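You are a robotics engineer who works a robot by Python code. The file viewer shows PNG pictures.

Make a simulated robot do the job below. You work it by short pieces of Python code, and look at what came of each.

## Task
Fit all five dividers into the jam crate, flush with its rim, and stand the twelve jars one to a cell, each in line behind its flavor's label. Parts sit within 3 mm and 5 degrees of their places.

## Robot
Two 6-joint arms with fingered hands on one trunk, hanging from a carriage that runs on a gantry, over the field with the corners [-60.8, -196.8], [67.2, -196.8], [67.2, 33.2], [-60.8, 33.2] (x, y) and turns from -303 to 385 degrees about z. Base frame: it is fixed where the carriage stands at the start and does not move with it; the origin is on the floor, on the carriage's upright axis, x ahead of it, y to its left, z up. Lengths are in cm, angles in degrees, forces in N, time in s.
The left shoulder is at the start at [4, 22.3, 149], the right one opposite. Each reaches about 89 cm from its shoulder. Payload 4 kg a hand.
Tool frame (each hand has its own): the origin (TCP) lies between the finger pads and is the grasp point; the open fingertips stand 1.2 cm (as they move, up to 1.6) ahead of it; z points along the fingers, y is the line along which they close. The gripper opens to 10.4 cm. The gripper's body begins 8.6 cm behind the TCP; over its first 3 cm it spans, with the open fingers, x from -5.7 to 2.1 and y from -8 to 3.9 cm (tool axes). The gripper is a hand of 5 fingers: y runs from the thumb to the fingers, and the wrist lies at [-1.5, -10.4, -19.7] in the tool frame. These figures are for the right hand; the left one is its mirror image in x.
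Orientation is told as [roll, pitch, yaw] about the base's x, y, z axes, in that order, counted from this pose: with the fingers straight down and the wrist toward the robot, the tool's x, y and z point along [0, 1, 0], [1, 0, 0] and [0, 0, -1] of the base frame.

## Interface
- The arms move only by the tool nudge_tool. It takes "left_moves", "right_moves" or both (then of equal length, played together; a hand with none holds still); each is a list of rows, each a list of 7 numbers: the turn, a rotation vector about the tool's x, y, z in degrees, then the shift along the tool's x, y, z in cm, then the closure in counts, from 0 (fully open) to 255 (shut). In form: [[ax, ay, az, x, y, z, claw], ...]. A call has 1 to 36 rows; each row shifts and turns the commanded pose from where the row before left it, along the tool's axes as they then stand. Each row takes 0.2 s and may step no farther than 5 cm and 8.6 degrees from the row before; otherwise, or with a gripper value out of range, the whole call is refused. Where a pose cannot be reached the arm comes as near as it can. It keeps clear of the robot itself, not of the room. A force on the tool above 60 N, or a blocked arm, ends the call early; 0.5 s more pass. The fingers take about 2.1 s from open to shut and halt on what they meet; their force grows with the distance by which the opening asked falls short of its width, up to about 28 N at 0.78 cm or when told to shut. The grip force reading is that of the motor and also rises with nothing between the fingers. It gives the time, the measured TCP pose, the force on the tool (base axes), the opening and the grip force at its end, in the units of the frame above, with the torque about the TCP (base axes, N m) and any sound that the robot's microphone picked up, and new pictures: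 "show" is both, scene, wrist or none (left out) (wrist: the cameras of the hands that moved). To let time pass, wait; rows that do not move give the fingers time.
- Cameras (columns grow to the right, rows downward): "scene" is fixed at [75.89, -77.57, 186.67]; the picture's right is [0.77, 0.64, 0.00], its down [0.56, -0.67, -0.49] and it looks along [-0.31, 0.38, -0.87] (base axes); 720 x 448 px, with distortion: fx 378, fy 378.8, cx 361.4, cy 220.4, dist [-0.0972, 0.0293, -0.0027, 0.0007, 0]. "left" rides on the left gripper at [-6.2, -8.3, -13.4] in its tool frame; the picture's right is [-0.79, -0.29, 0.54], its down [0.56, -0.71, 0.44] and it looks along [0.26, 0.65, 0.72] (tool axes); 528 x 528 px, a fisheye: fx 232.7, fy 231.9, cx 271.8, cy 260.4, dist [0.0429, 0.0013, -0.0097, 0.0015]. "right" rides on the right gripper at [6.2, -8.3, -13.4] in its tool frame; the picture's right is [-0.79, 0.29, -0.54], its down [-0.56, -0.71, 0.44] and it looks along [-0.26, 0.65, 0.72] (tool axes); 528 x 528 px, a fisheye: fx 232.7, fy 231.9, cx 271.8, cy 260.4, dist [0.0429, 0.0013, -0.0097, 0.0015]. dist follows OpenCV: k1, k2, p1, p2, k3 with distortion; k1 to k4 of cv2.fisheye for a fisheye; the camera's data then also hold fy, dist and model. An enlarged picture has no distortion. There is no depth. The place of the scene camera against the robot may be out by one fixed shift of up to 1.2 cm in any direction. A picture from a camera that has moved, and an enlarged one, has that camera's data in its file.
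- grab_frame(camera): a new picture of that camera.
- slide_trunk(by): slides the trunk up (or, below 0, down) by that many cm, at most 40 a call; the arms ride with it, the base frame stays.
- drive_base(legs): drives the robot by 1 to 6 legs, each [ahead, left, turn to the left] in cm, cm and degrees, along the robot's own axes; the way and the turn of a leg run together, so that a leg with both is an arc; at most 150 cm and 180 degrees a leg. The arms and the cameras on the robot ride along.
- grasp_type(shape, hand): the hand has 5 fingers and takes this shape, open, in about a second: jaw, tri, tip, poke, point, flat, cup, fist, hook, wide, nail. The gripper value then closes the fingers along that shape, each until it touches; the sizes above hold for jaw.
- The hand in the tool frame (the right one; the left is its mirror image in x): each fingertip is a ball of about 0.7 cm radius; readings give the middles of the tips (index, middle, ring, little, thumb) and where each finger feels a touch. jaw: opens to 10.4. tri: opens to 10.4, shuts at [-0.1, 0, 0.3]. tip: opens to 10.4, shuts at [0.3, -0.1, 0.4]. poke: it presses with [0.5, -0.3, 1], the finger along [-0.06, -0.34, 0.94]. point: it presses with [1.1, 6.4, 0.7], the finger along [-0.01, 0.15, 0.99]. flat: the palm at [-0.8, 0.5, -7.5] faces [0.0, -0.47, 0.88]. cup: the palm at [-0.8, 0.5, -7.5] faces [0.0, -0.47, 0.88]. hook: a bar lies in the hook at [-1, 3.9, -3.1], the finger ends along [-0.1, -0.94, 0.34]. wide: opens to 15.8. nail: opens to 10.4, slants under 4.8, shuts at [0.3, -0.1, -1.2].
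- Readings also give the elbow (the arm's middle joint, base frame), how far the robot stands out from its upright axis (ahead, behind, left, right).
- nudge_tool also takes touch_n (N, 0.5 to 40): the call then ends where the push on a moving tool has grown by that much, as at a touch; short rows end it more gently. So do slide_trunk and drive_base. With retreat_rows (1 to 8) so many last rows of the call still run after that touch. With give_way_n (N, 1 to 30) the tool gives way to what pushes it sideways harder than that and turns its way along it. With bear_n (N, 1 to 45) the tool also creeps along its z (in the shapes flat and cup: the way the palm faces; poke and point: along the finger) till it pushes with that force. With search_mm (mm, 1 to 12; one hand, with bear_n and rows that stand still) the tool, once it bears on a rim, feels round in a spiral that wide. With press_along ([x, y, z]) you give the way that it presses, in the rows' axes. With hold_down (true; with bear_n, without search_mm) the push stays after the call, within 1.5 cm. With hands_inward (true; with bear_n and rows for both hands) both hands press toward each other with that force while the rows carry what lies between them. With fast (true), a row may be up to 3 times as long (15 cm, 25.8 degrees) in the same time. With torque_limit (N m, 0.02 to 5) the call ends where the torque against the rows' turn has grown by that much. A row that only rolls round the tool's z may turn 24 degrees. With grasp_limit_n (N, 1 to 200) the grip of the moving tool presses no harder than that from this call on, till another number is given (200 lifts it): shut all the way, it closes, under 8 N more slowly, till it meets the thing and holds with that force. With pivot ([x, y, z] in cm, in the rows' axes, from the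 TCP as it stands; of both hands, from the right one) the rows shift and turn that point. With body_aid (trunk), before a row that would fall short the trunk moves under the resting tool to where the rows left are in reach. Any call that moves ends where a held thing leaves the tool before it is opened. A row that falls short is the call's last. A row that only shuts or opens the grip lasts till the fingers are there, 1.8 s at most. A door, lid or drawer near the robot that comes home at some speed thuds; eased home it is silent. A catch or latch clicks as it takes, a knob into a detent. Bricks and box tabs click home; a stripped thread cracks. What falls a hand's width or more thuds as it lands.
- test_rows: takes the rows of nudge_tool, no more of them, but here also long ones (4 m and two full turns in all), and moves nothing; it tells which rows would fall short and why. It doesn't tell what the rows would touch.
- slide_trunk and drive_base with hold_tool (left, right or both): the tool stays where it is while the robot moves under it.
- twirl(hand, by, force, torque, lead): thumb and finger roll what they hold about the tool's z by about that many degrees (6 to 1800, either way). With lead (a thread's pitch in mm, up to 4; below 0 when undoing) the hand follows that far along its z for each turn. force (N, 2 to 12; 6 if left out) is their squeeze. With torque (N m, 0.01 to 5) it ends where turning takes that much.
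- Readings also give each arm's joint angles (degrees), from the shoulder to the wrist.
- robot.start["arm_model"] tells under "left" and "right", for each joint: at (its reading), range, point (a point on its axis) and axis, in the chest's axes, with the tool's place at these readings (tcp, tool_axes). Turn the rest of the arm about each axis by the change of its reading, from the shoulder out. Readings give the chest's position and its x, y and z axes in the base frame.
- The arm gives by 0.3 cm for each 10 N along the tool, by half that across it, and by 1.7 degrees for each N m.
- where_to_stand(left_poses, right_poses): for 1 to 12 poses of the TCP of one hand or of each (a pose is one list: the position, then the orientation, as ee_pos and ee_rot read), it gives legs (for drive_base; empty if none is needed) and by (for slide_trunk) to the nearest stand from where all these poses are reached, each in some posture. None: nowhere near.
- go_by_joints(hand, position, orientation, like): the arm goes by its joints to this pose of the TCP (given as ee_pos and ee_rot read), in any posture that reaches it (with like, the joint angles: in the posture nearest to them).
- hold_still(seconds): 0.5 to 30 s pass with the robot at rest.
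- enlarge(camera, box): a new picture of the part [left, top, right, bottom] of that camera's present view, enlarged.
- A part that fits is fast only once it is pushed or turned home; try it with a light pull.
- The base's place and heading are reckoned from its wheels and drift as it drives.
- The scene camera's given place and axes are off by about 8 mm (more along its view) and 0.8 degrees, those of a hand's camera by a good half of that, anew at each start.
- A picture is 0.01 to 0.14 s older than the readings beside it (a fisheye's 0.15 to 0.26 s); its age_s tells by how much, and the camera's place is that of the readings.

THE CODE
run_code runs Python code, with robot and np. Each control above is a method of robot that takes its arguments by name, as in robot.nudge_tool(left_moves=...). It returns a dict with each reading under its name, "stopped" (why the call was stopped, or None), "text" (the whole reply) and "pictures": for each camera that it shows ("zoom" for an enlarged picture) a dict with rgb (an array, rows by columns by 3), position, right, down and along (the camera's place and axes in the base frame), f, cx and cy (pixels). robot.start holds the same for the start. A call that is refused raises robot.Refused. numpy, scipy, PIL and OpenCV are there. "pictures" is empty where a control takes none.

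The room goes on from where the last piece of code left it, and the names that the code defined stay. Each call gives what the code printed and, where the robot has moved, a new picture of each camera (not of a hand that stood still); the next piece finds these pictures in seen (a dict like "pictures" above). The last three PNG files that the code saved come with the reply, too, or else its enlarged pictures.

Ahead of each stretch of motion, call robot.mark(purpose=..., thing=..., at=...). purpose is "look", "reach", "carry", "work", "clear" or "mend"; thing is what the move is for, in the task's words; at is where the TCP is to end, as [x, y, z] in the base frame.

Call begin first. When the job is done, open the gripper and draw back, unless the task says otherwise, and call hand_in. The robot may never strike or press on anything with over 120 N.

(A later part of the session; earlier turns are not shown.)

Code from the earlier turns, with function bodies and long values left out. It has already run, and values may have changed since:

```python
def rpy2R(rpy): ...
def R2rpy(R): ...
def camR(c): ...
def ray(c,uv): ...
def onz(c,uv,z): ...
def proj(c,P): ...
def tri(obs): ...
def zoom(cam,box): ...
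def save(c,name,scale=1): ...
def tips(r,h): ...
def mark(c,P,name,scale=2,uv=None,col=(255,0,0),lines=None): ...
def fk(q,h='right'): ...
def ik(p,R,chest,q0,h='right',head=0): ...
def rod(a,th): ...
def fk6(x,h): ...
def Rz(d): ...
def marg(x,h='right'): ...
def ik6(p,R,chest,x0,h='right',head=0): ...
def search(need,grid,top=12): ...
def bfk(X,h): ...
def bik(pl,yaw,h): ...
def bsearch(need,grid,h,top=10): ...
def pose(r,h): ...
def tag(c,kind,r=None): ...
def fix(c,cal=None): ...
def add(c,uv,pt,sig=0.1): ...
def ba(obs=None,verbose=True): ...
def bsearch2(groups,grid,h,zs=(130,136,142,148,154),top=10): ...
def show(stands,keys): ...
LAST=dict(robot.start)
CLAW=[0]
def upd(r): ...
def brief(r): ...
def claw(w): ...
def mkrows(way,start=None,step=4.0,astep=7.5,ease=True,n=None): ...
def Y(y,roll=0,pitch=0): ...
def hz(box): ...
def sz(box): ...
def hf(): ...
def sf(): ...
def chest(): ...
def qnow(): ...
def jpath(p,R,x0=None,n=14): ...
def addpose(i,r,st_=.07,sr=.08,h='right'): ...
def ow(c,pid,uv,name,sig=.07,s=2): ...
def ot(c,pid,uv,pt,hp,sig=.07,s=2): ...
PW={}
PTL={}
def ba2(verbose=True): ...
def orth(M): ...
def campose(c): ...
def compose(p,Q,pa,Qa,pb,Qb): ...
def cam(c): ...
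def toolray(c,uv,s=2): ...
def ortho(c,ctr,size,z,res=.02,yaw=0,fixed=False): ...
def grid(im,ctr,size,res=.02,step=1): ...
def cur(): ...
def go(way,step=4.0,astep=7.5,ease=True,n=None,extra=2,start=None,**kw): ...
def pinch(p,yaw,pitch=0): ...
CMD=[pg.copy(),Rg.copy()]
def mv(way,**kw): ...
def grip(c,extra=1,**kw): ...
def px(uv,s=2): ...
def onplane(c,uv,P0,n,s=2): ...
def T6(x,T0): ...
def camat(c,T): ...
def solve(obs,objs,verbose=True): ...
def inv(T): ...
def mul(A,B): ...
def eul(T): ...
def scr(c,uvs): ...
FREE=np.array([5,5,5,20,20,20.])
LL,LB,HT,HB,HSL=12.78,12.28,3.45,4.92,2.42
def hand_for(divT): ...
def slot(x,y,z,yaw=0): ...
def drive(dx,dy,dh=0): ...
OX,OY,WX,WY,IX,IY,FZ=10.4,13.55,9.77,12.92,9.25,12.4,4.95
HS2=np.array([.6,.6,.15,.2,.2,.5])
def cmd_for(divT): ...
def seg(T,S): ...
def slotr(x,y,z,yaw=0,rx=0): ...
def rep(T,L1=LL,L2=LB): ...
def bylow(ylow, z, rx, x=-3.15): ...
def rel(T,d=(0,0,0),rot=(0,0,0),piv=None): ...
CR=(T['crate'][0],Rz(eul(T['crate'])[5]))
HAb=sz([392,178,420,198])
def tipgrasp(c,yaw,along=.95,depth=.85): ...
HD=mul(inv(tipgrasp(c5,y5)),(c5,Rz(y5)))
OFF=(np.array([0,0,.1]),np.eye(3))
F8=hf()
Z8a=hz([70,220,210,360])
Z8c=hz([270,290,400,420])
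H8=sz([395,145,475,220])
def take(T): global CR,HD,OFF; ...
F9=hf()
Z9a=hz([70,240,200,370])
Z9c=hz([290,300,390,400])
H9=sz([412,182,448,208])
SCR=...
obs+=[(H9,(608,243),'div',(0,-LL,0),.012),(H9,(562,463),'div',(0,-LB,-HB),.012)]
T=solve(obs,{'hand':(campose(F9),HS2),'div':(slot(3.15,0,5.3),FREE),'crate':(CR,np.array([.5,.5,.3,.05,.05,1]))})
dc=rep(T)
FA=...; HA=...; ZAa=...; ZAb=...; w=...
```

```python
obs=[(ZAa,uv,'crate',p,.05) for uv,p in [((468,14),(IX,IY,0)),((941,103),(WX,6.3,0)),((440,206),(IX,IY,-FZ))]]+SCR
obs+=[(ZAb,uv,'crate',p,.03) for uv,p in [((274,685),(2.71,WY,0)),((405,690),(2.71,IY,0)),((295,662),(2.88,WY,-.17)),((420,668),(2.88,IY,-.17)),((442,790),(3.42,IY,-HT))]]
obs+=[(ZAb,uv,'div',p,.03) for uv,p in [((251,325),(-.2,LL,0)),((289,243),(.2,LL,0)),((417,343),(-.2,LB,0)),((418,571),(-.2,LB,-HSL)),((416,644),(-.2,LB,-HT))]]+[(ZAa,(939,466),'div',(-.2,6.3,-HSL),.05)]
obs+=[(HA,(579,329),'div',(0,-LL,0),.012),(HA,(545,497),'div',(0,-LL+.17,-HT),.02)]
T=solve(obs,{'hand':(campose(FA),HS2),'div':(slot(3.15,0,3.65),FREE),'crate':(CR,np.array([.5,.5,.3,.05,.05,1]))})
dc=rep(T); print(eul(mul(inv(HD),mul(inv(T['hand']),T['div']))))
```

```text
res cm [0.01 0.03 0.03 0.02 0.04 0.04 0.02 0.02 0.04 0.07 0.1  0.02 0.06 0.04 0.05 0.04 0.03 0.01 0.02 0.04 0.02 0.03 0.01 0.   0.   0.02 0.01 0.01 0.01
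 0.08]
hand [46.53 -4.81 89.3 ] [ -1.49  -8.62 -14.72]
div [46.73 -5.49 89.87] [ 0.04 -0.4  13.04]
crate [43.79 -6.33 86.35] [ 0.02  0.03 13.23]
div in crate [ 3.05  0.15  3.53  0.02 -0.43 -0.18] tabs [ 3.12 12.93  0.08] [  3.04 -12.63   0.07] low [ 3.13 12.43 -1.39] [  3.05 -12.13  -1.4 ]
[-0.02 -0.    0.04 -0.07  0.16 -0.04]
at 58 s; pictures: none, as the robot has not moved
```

```python
take(T)
a=rel(CMD,(.06,-.12,.03),(0,0,.15)); b=rel(a,(0,0,-.9)); c=rel(a,(0.02,0,-3.7))
r=mv([(*a,255)],n=1,extra=0)
r=mv([(*b,255),(*c,255)],step=.35,ease=False,touch_n=4,extra=2); print(r.get('right_mean force'))
FA=hf(); ZAb=hz([60,250,150,340]); HA=sz([412,182,448,208])
save(ZAb,'b.png',2); save(HA,'c.png',2)
```

```text
t 58.7 stop: None | pos [46.53, -4.92, 89.33] rot [-1.8, -8.3, -14.7] F [0.2, -0.3, 0.1] T [0.06, -0.03, 0.0] w 0.09 gf 10.4 q [2.8, -9.9, 0.0, 72.7, -35.5, -35.0, 33.2] chest [-5.28, 17.21, 148.93] {'right_touch': [[0.39, 0.1, 0.35], None, None, None, [0.14, -0.24, 0.31]]}
t 61.5 stop: None | pos [46.48, -4.92, 85.79] rot [-1.8, -8.3, -14.7] F [0.0, 0.6, 0.6] T [-0.05, 0.0, 0.03] w 0.09 gf 10.5 q [4.6, -8.4, 0.0, 62.4, -42.4, -28.1, 43.0] chest [-5.28, 17.21, 148.93] {'right_touch': [[0.44, 0.13, 0.27], None, None, None, [0.19, -0.2, 0.14]]}
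[0.36, 0.16, 0.6]
at 62 s; pictures: scene, right, b.png, c.png
```

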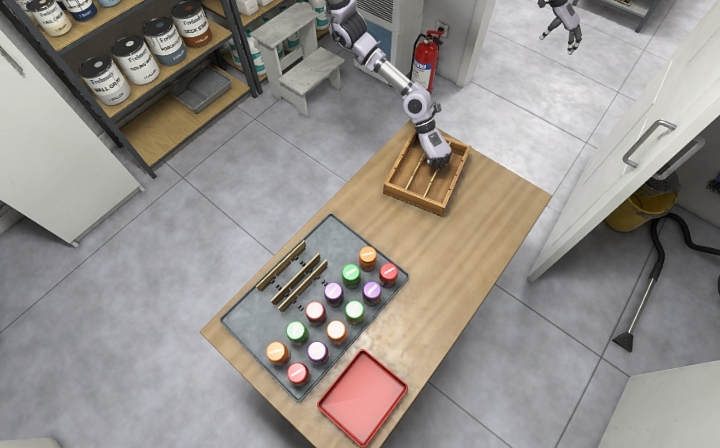

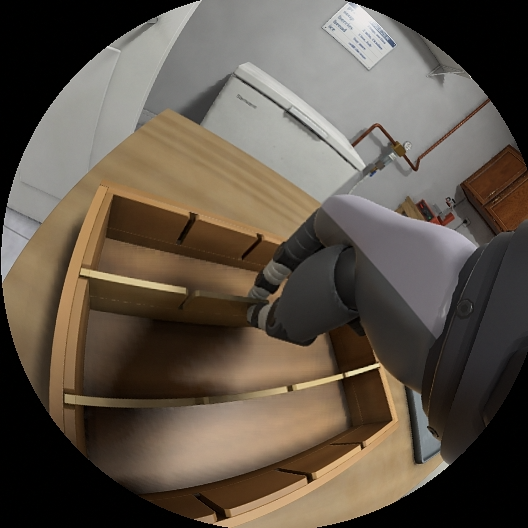

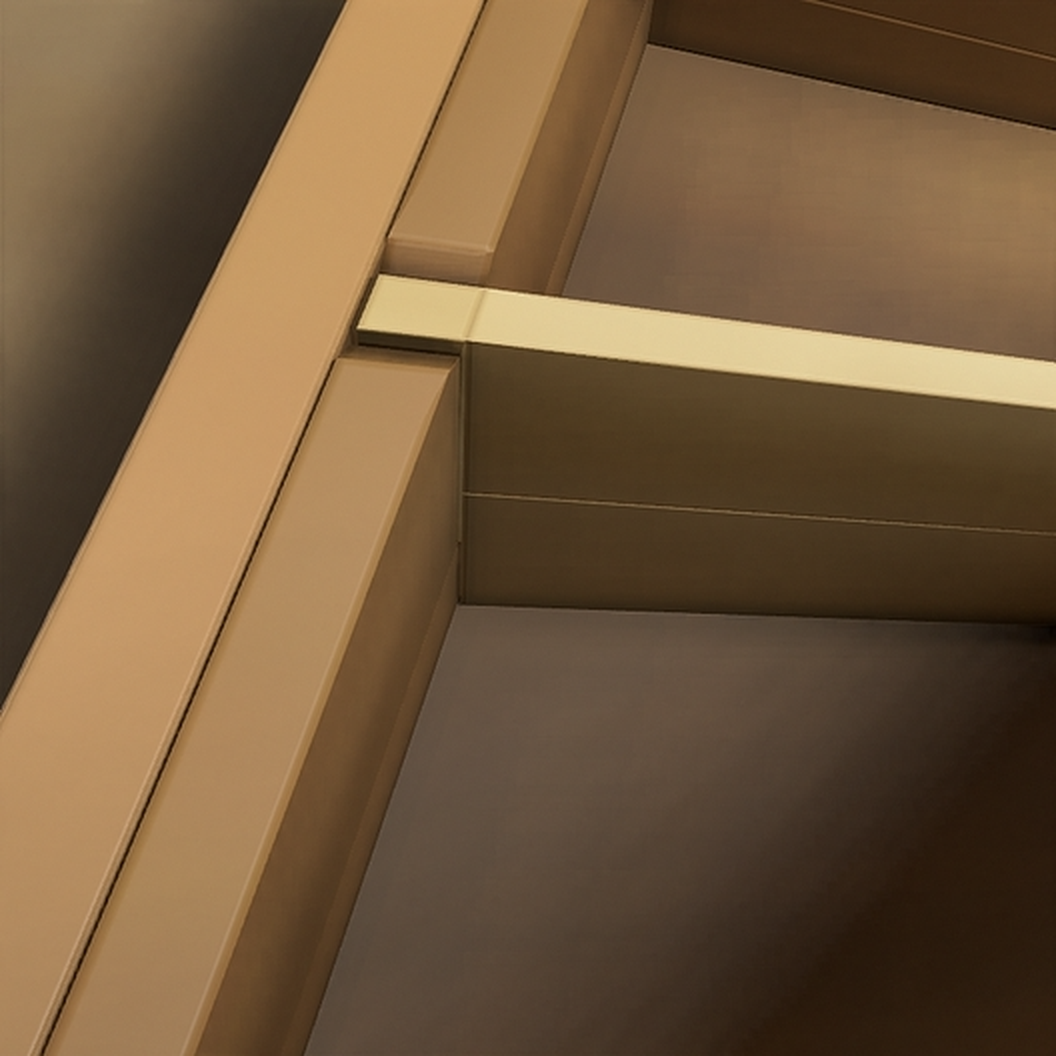

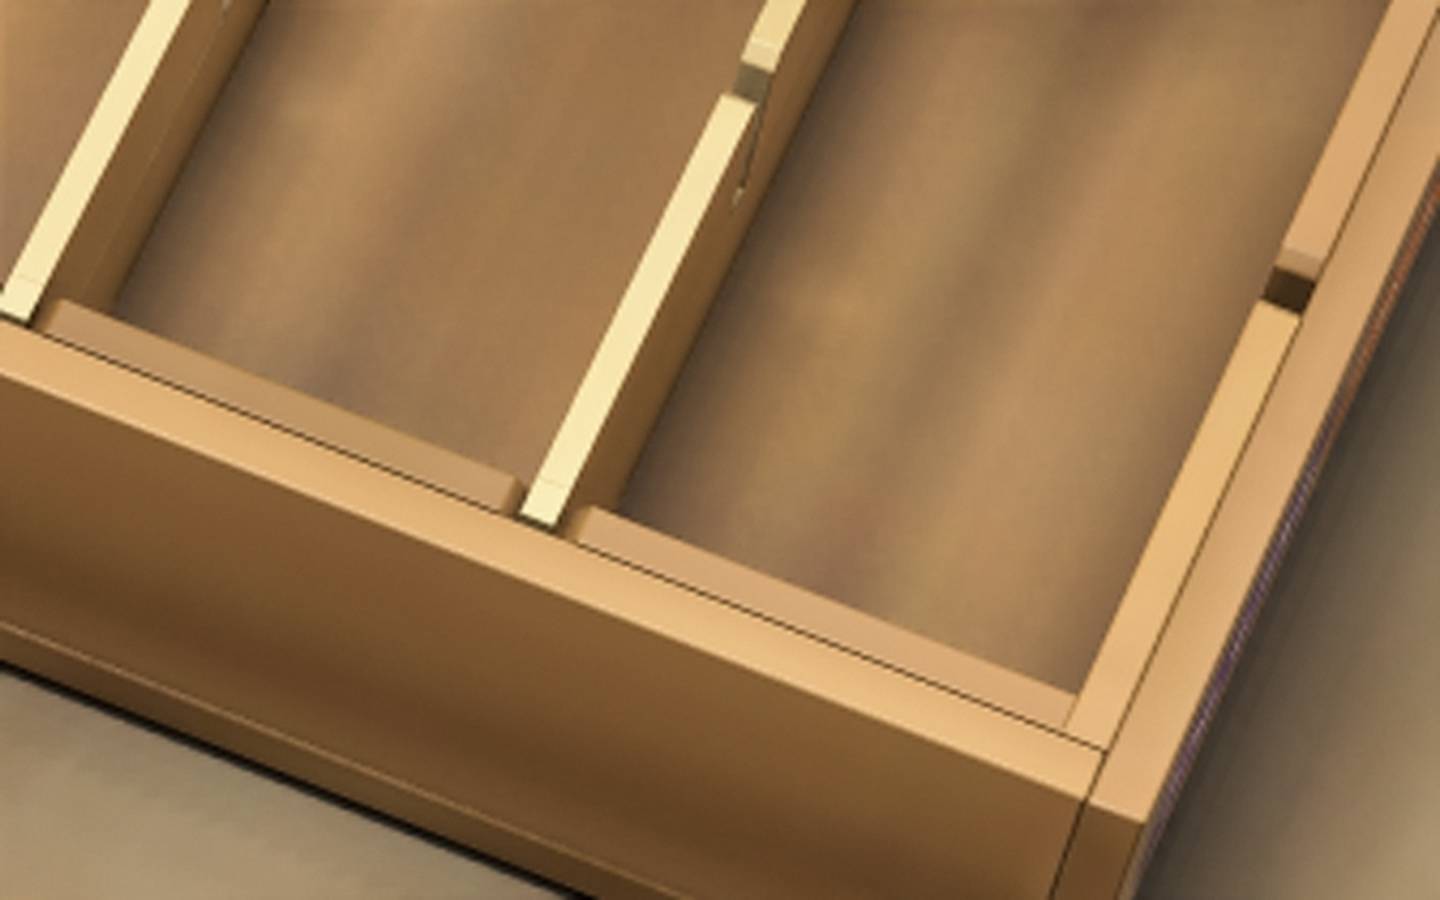

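```python
print(CR[0],eul(CR))
for yy in (103.2,-76.8):
    need=[('S1',list(slot(0,-6.3,-.5)[0]),[yy]),('S3h',list(slot(0,6.3,8)[0]),[yy]),('S3',list(slot(0,6.3,-.5)[0]),[yy]),('S1h',list(slot(0,-6.3,8)[0]),[yy])]
    for hd in (0,20,35):
        print(yy,hd); bsearch(need,[range(-12,21,3),range(-30,31,3),[hd],[149]],'right',top=3)
```

```text
[43.79 -6.33 86.35] [43.79 -6.33 86.35  0.    0.   13.23]
103.2 0
S1 112; S3h 65; S3 65; S1h 65; 
[ 18.  30.   0. 149.] [26. 24. 26. 28.]
[ 15.  30.   0. 149.] [24. 20. 24. 22.]
[ 18.  27.   0. 149.] [26. 20. 25. 27.]
103.2 20
S1 193; S3h 143; S3 137; S1h 137; 
[  3.  24.  20. 149.] [38. 38. 40. 44.]
[  3.  21.  20. 149.] [38. 36. 38. 44.]
[  3.  27.  20. 149.] [36. 40. 41. 43.]
103.2 35
S1 218; S3h 176; S3 171; S1h 158; 
[ -9.   9.  35. 149.] [44. 42. 44. 49.]
[ -6.  12.  35. 149.] [48. 41. 48. 42.]
[ -6.   9.  35. 149.] [48. 41. 46. 45.]
-76.8 0
S1 92; S3h 33; S3 33; S1h 33; 
[ -6.  30.   0. 149.] [21. 14. 16. 29.]
[ -3.  30.   0. 149.] [29. 14. 16. 30.]
[  0.  30.   0. 149.] [29. 13. 15. 30.]
-76.8 20
S1 145; S3h 83; S3 80; S1h 80; 
[  9.  30.  20. 149.] [38. 26. 26. 30.]
[-12.  30.  20. 149.] [27. 26. 33. 35.]
[-12.  27.  20. 149.] [29. 25. 30. 32.]
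-76.8 35
S1 180; S3h 121; S3 114; S1h 112; 
[-12.  30.  35. 149.] [42. 21. 36. 37.]
[ -9.  30.  35. 149.] [48. 20. 34. 35.]
[ -6.  30.  35. 149.] [43. 19. 34. 28.]
at 62 s; pictures: none, as the robot has not moved
```

```python
need=[('S1',list(slot(0,-6.3,-.5)[0]),[103.2]),('S3h',list(slot(0,6.3,8)[0]),[103.2]),('S3',list(slot(0,6.3,-.5)[0]),[103.2]),('S1h',list(slot(0,-6.3,8)[0]),[103.2])]
bsearch(need,[[-8,-4,0],[-6,0,6],[25,30,35],[149]],'right',top=27)
def dpose(k):
    c=(PW[k+'m']+PW[k+'p'])/2; u=PW[k+'p']-PW[k+'m']; return c,np.degrees(np.arctan2(-u[0],u[1]))
TRIC=np.array([-.1,-.03,.37])
def trigrasp(c,yaw,depth=1.0,pitch=-3):
    R=Y(yaw,0,pitch); return np.array(c,float)+[0,0,-depth]-R@TRIC,R
g=trigrasp(*dpose('d4')); print(g[0])
robot.mark(purpose='clear',thing='long divider',at=[46.5,-4.9,89.5])
r=grip(claw(1.3),extra=0)
robot.mark(purpose='reach',thing='short divider',at=list(g[0]))
r=mv([(CMD[0]+[0,0,3.5],CMD[1],claw(1.5)),(CMD[0]+[-.5,-3,6.5],CMD[1],claw(3)),(np.r_[g[0][:2]+[3,38.3],94],g[1],claw(8))],extra=0)
r=upd(robot.grasp_type(shape='tri',hand='right')); CLAW[0]=0
r=drive(-3,-38)
r=mv([(g[0]+[0,0,4.6],g[1],claw(1.5))],n=8,extra=4); print(r['right_fingertips'])
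FB=hf(); ZBa=hz([100,200,260,360]); ZBc=hz([220,290,370,440]); HB_=sz([255,235,355,320])
mark(cam(ZBa),[PW['d4p'],PW['d3p'],PW['d1p']],'a.png'); mark(cam(ZBc),[PW['d4m'],PW['d3m'],PW['d1m']],'b.png',lines=[(PW['d4m'],PW['d4p'])]); mark(cam(HB_),[LAST['right_ee_pos']+rpy2R(LAST['right_ee_rot'])@PTL['scr%d'%j] for j in range(4)],'c.png')
```

```text
S1 27; S3h 27; S3 27; S1h 27; 
[ -8.   6.  35. 149.] [45. 39. 44. 49.]
[ -4.   6.  35. 149.] [50. 38. 45. 43.]
[ -4.   0.  35. 149.] [47. 34. 37. 43.]
[  0.   6.  30. 149.] [46. 34. 38. 40.]
[ -8.   0.  35. 149.] [44. 34. 39. 43.]
[  0.   0.  35. 149.] [50. 33. 35. 36.]
[ -4.   6.  30. 149.] [43. 33. 40. 44.]
[ -8.   6.  30. 149.] [40. 32. 39. 39.]
[  0.   6.  35. 149.] [46. 31. 44. 35.]
[ -8.  -6.  35. 149.] [43. 31. 32. 38.]
[ -4.  -6.  35. 149.] [44. 30. 29. 40.]
[ -8.   0.  30. 149.] [39. 29. 34. 35.]
[ -4.   0.  30. 149.] [41. 28. 32. 38.]
[  0.   0.  30. 149.] [43. 28. 30. 38.]
[ -8.  -6.  30. 149.] [39. 28. 27. 31.]
[  0.  -6.  35. 149.] [45. 28. 27. 36.]
[  0.   6.  25. 149.] [40. 27. 33. 38.]
[ -4.   6.  25. 149.] [37. 26. 35. 34.]
[ -8.   6.  25. 149.] [36. 26. 35. 30.]
[ -8.   0.  25. 149.] [36. 25. 29. 28.]
[ -4.  -6.  30. 149.] [39. 25. 25. 32.]
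[ -4.   0.  25. 149.] [36. 24. 27. 30.]
[  0.   0.  25. 149.] [37. 23. 25. 32.]
[ -8.  -6.  25. 149.] [36. 22. 22. 26.]
[  0.  -6.  30. 149.] [40. 21. 22. 33.]
[ -4.  -6.  25. 149.] [36. 19. 20. 26.]
[  0.  -6.  25. 149.] [35. 16. 17. 27.]
[ 39.39 -62.5   85.07]
t 63.0 stop: None | pos [46.46, -4.92, 85.76] rot [-1.8, -8.3, -14.7] F [-0.1, 0.9, 0.6] T [0.0, -0.01, -0.01] w 1.44 gf 0.1 q [4.6, -8.4, 0.0, 62.3, -42.4, -28.1, 43.0] chest [-5.28, 17.21, 148.93] {}
t 65.1 stop: None | pos [42.46, -24.17, 94.13] rot [-0.2, -2.8, -2.4] F [-0.1, -0.9, -0.5] T [0.01, -0.01, 0.0] w 5.42 gf 0.1 q [-3.3, 22.5, 0.0, 91.0, 19.4, -48.0, 4.3] chest [-5.28, 17.22, 148.93] {}
t 68.7 stop: None | pos [39.49, -62.16, 94.08] rot [-0.2, -2.9, -2.6] F [0.4, 0.0, 1.0] T [0.0, 0.01, -0.02] w 9.72 gf 0.1 q [-3.2, 22.4, 0.0, 91.0, 19.3, -48.0, 4.4] chest [-8.1, -20.39, 148.94] {}
cmd [ 39.38 -62.03  94.01] [-0.01 -3.   -2.62]
t 71.5 stop: None | pos [39.41, -62.61, 89.85] rot [-0.2, -2.9, -2.6] F [-0.1, -0.1, -0.7] T [0.01, 0.0, -0.03] w 1.6 gf 0.0 q [-1.1, 20.3, 0.0, 81.6, 20.3, -41.2, 0.0] chest [-8.11, -20.44, 148.94] {}
[[0.71, 1.55, 0.41], [-1.02, 1.43, 0.29], [-2.63, -0.73, -5.42], [-4.26, -0.96, -6.27], [-0.02, -1.46, 0.33]]
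at 71 s; pictures: scene, right, left, a.png, b.png, c.png
```

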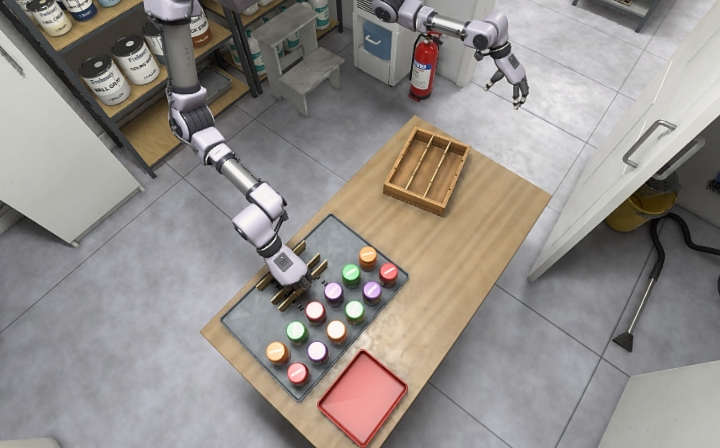

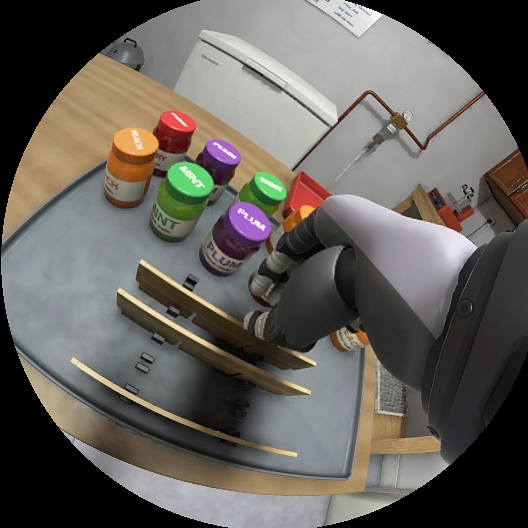

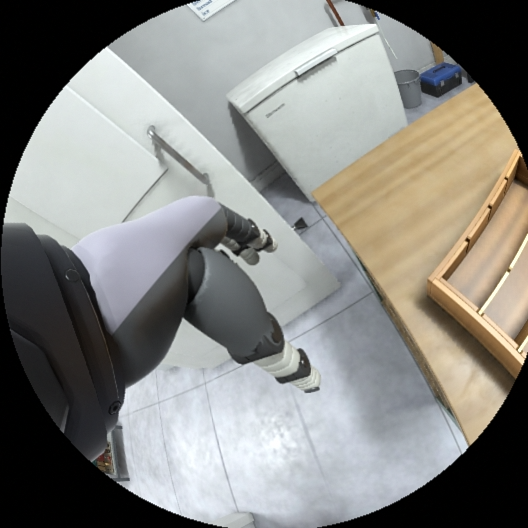

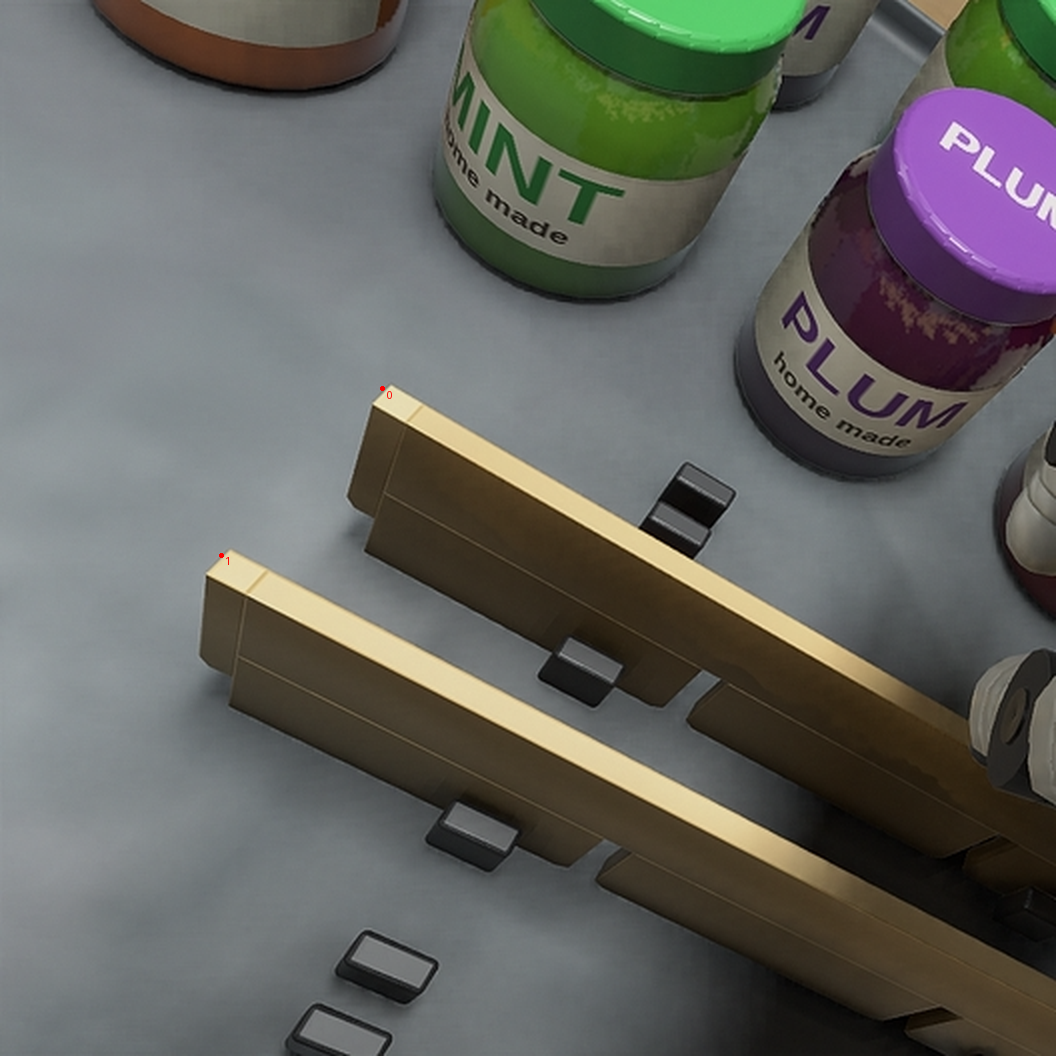

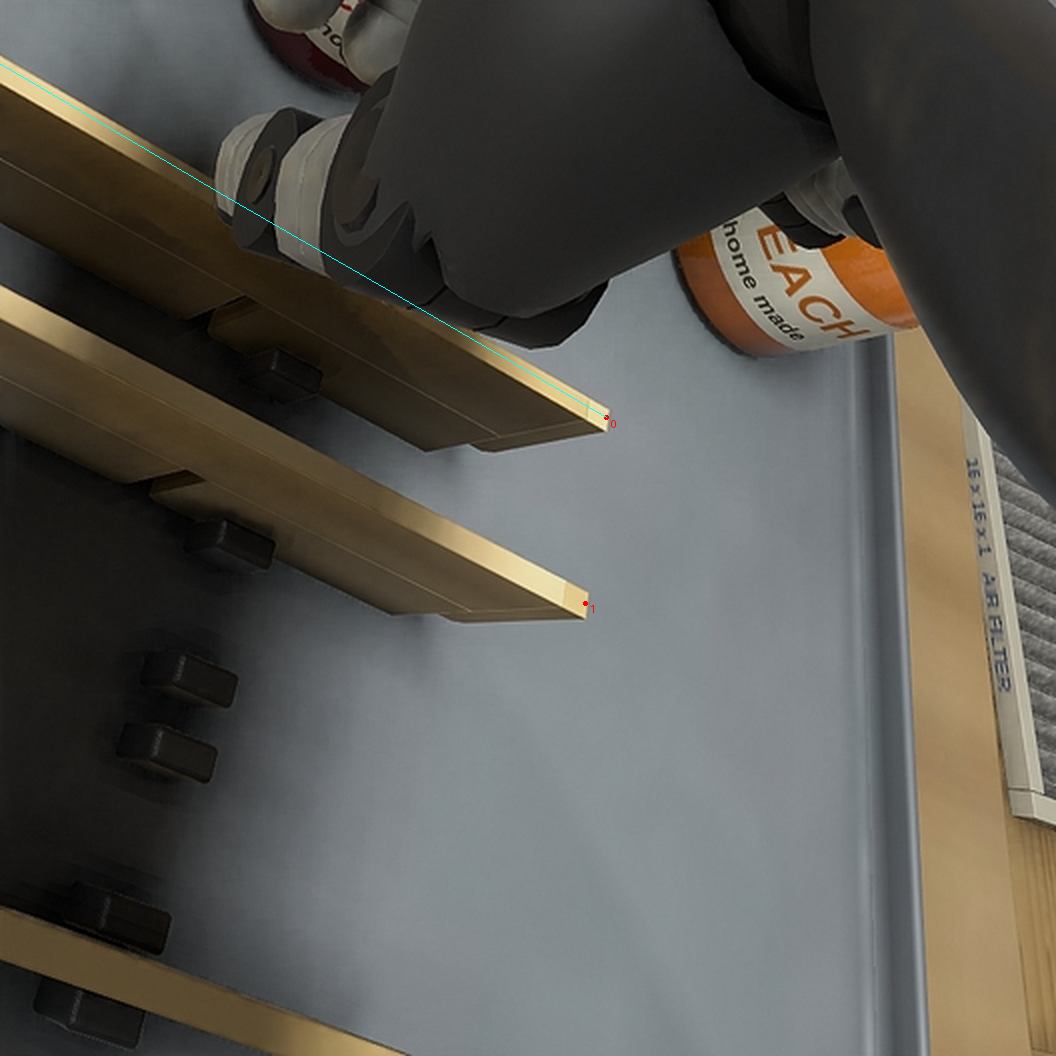

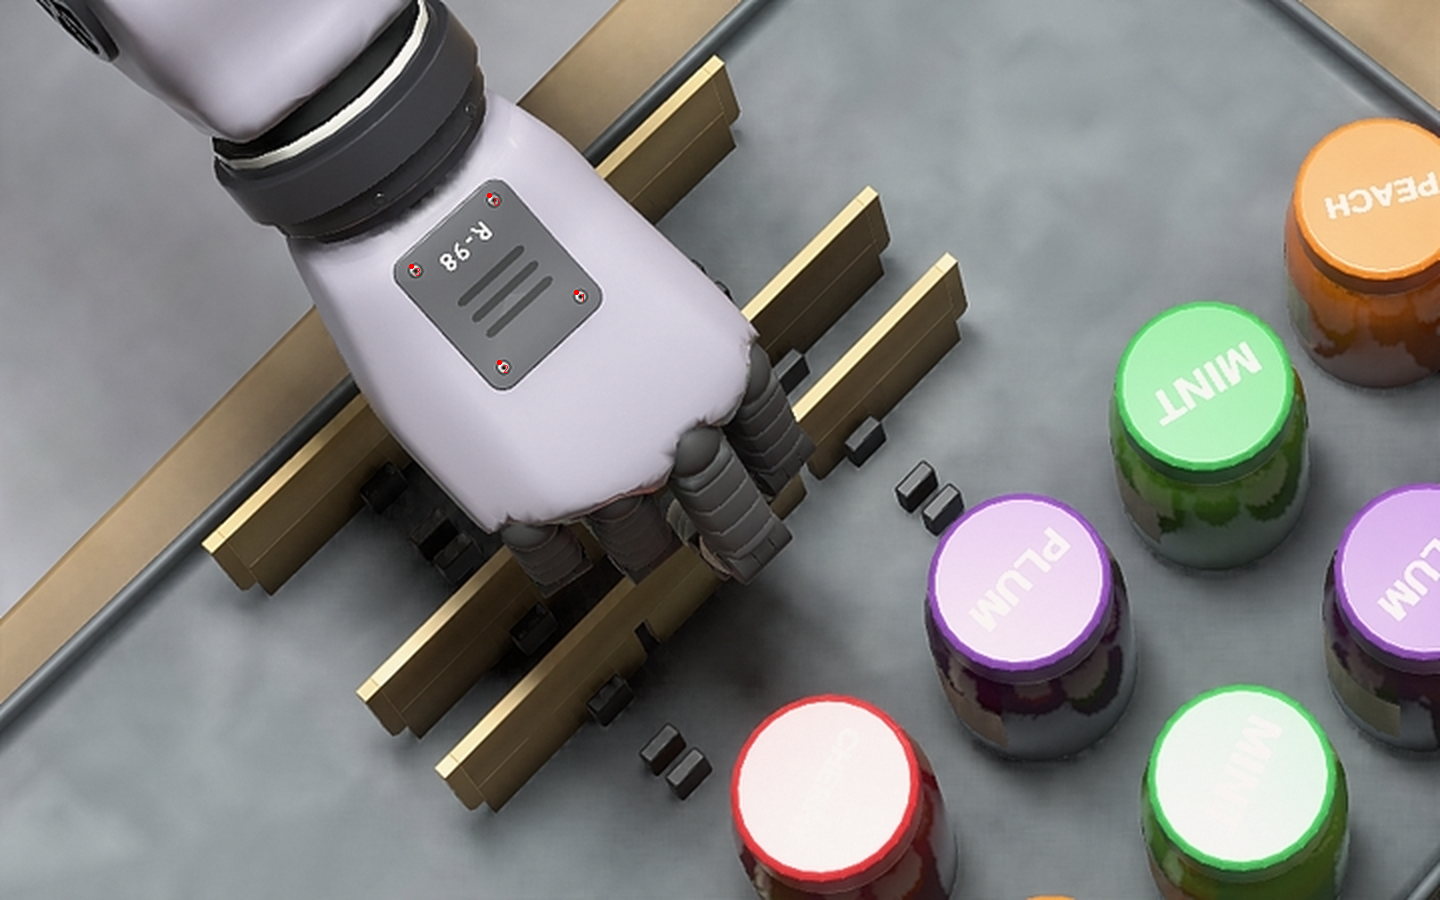

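```python
g=(g[0]+[-.08,0,-.1],g[1])
r=mv([(g[0]+[0,0,2.5],g[1],CLAW[0]),(g[0],g[1],CLAW[0])],step=1.0,touch_n=3,extra=1)
if r['stopped'] is None:
    r=grip(255,extra=2,grasp_limit_n=16); print(r['right_fingertips'],r.get('right_mean force'))
ZCt=hz([190,220,330,360]); save(ZCt,'a.png',2)
```

```text
t 73.7 stop: None | pos [39.29, -62.73, 85.14] rot [-0.2, -2.9, -2.6] F [-0.3, -0.4, -0.8] T [-0.03, 0.01, -0.04] w 1.55 gf 0.0 q [2.2, 17.8, 0.0, 70.0, 22.2, -33.5, -5.8] chest [-8.11, -20.43, 148.94] {}
t 75.6 stop: None | pos [39.46, -62.74, 84.91] rot [-0.2, -2.9, -2.6] F [-0.3, -0.4, 0.4] T [0.01, 0.01, 0.0] w 0.01 gf 15.6 q [2.3, 17.8, 0.0, 69.7, 22.2, -33.3, -5.9] chest [-8.11, -20.44, 148.94] {'right_touch': [[0.66, 0.29, 0.29], [-1.01, 0.21, 0.35], None, None, [-0.08, -0.02, 0.24]]}
[[0.68, 0.81, 0.44], [-1.09, 0.81, 0.36], [-2.7, -0.69, -6.3], [-4.19, -0.98, -6.87], [-0.1, -0.64, 0.33]] [-0.3, 0.32, 0.25]
at 76 s; pictures: scene, right, a.png
```

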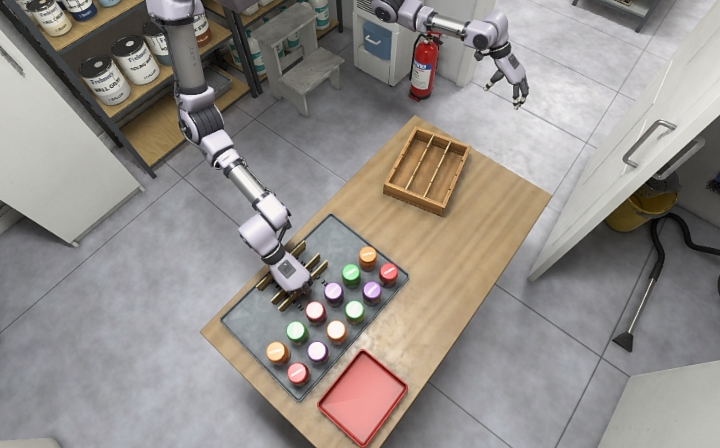

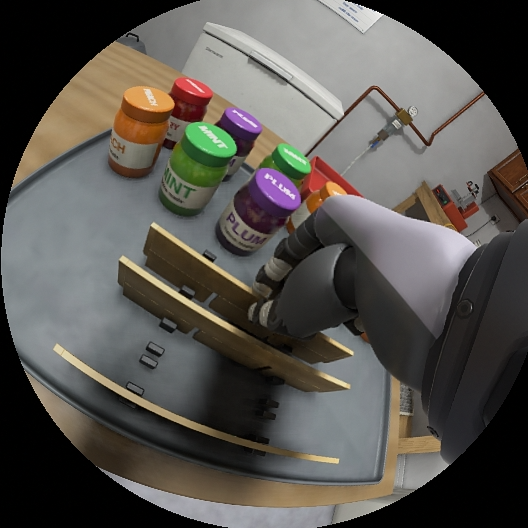

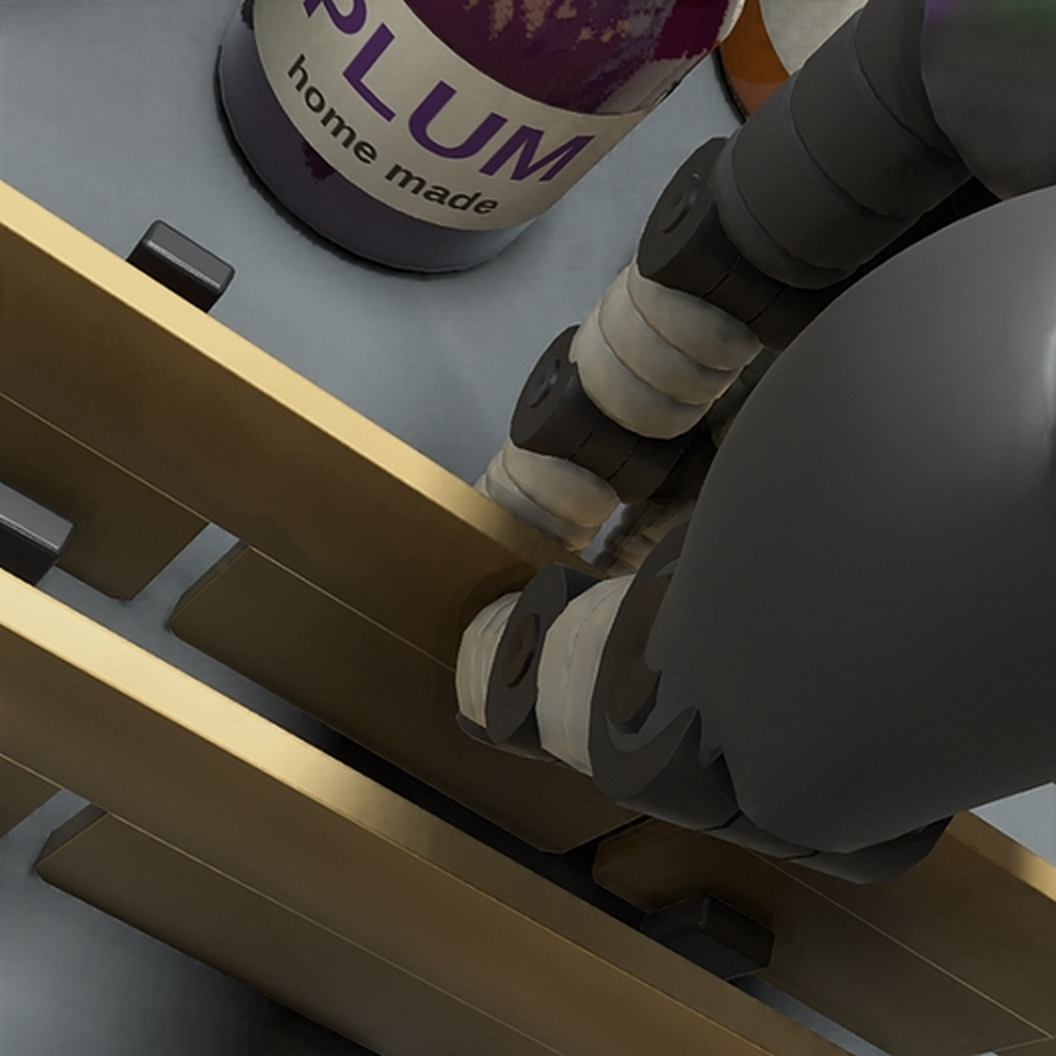

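```python
def heading(): A=np.array(LAST['chest axes']); return np.degrees(np.arctan2(A[0,1],A[0,0]))
def driveto(x,y,hd):
    c=chest(); h0=heading(); dh=hd-h0; d=Rz(-h0-dh/2)@np.array([x-c[0],y-c[1],0])/np.sinc(dh/360)
    return drive(float(d[0]),float(d[1]),float(dh))
def stand_shift(T,s0,s1):
    """where a hand pose wanted at stand s1 lies while the robot is at stand s0"""
    A=(np.array([s0[0],s0[1],0.]),Rz(s0[2])); B=(np.array([s1[0],s1[1],0.]),Rz(s1[2])); return mul(mul(A,inv(B)),T)
def here(): return (*chest()[:2],heading())
c4,y4=dpose('d4'); HD=mul(inv(g),(c4+[0,0,-.1],Rz(y4)))
robot.mark(purpose='carry',thing='short divider',at=list(slot(0,6.3,-.6)[0]))
r=mv([(g[0]+[0,0,1.6],g[1],255)],step=.8,extra=0)
r=mv([(g[0]+[0,0,9.6],g[1],255)],step=2.5,extra=0)
r=driveto(-8,0,30); print(here())
OFF=(np.array([0,0,0.]),np.eye(3))
h=cmd_for(slot(0,6.3,6.1,90)); print(h[0],R2rpy(h[1]))
way=[(h[0]+[0,0,1.5],h[1],255),(*h,255)]
t=robot.test_rows(right_moves=mkrows(way,start=tuple(CMD)))['text']; print(t)
if t.startswith('every'):
    r=mv(way,step=3,astep=7.5,extra=3)
    F8=hf(); Z8a=hz([100,190,240,330]); Z8c=hz([270,290,400,420]); H8=sz([400,125,480,190])
    save(Z8a,'a.png',2); save(Z8c,'b.png',2); save(H8,'c.png',2)
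```

```text
t 76.7 stop: None | pos [39.39, -62.73, 86.6] rot [-0.2, -2.9, -2.6] F [-0.7, 0.3, -0.5] T [-0.02, 0.0, -0.02] w 0.01 gf 16.0 q [0.8, 18.6, 0.0, 74.1, 21.2, -36.1, -3.6] chest [-8.1, -20.43, 148.94] {'right_touch': [[0.57, 0.26, 0.3], [-1.03, 0.33, 0.29], None, None, [-0.08, -0.16, 0.31]]}
t 78.0 stop: None | pos [39.4, -62.68, 94.66] rot [-0.2, -2.9, -2.6] F [0.5, 0.1, -0.1] T [0.02, 0.0, 0.01] w 0.01 gf 16.1 q [-3.6, 23.6, 0.0, 91.9, 20.1, -48.4, 4.9] chest [-8.11, -20.44, 148.94] {'right_touch': [[0.53, 0.35, 0.25], [-1.04, 0.35, 0.34], None, None, [-0.1, -0.1, 0.28]]}
t 80.1 stop: None | pos [54.09, -13.8, 94.73] rot [-0.3, -2.8, 26.4] F [0.0, 0.3, -0.4] T [-0.01, -0.04, -0.03] w 0.01 gf 15.9 q [-3.6, 23.6, 0.0, 91.8, 20.1, -48.4, 4.8] chest [-8.03, -0.13, 148.98] {'right_touch': [[0.65, 0.23, 0.27], [-0.98, 0.24, 0.25], None, None, [0.07, -0.05, 0.24]]}
cmd [ 53.86 -13.83  94.61] [ 0.01 -3.   26.73]
(np.float64(-8.03), np.float64(-0.13), np.float64(29.228230514591484))
[42.27 -0.29 91.82] [ -0.    -3.   103.23]
every row is in reach
right fingertips at the last pose, as now bent (base frame): [[41.8, 0.4, 91.4], [43.4, 0.7, 91.5], [45.4, -0.4, 98.3], [47.0, -0.3, 98.8], [42.7, -0.8, 91.5]]
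t 83.4 stop: None | pos [42.58, -0.37, 91.83] rot [0.3, -2.4, 102.9] F [-0.5, 0.2, -0.8] T [-0.02, -0.01, 0.02] w 0.01 gf 16.5 q [7.1, 13.0, 0.0, 86.1, 51.0, -82.9, -75.7] chest [-8.03, -0.09, 148.98] {'right_touch': [[0.63, 0.3, 0.33], [-1.04, 0.35, 0.31], None, None, [-0.02, -0.16, 0.34]]}
at 83 s; pictures: scene, right, left, a.png, b.png, c.png
```

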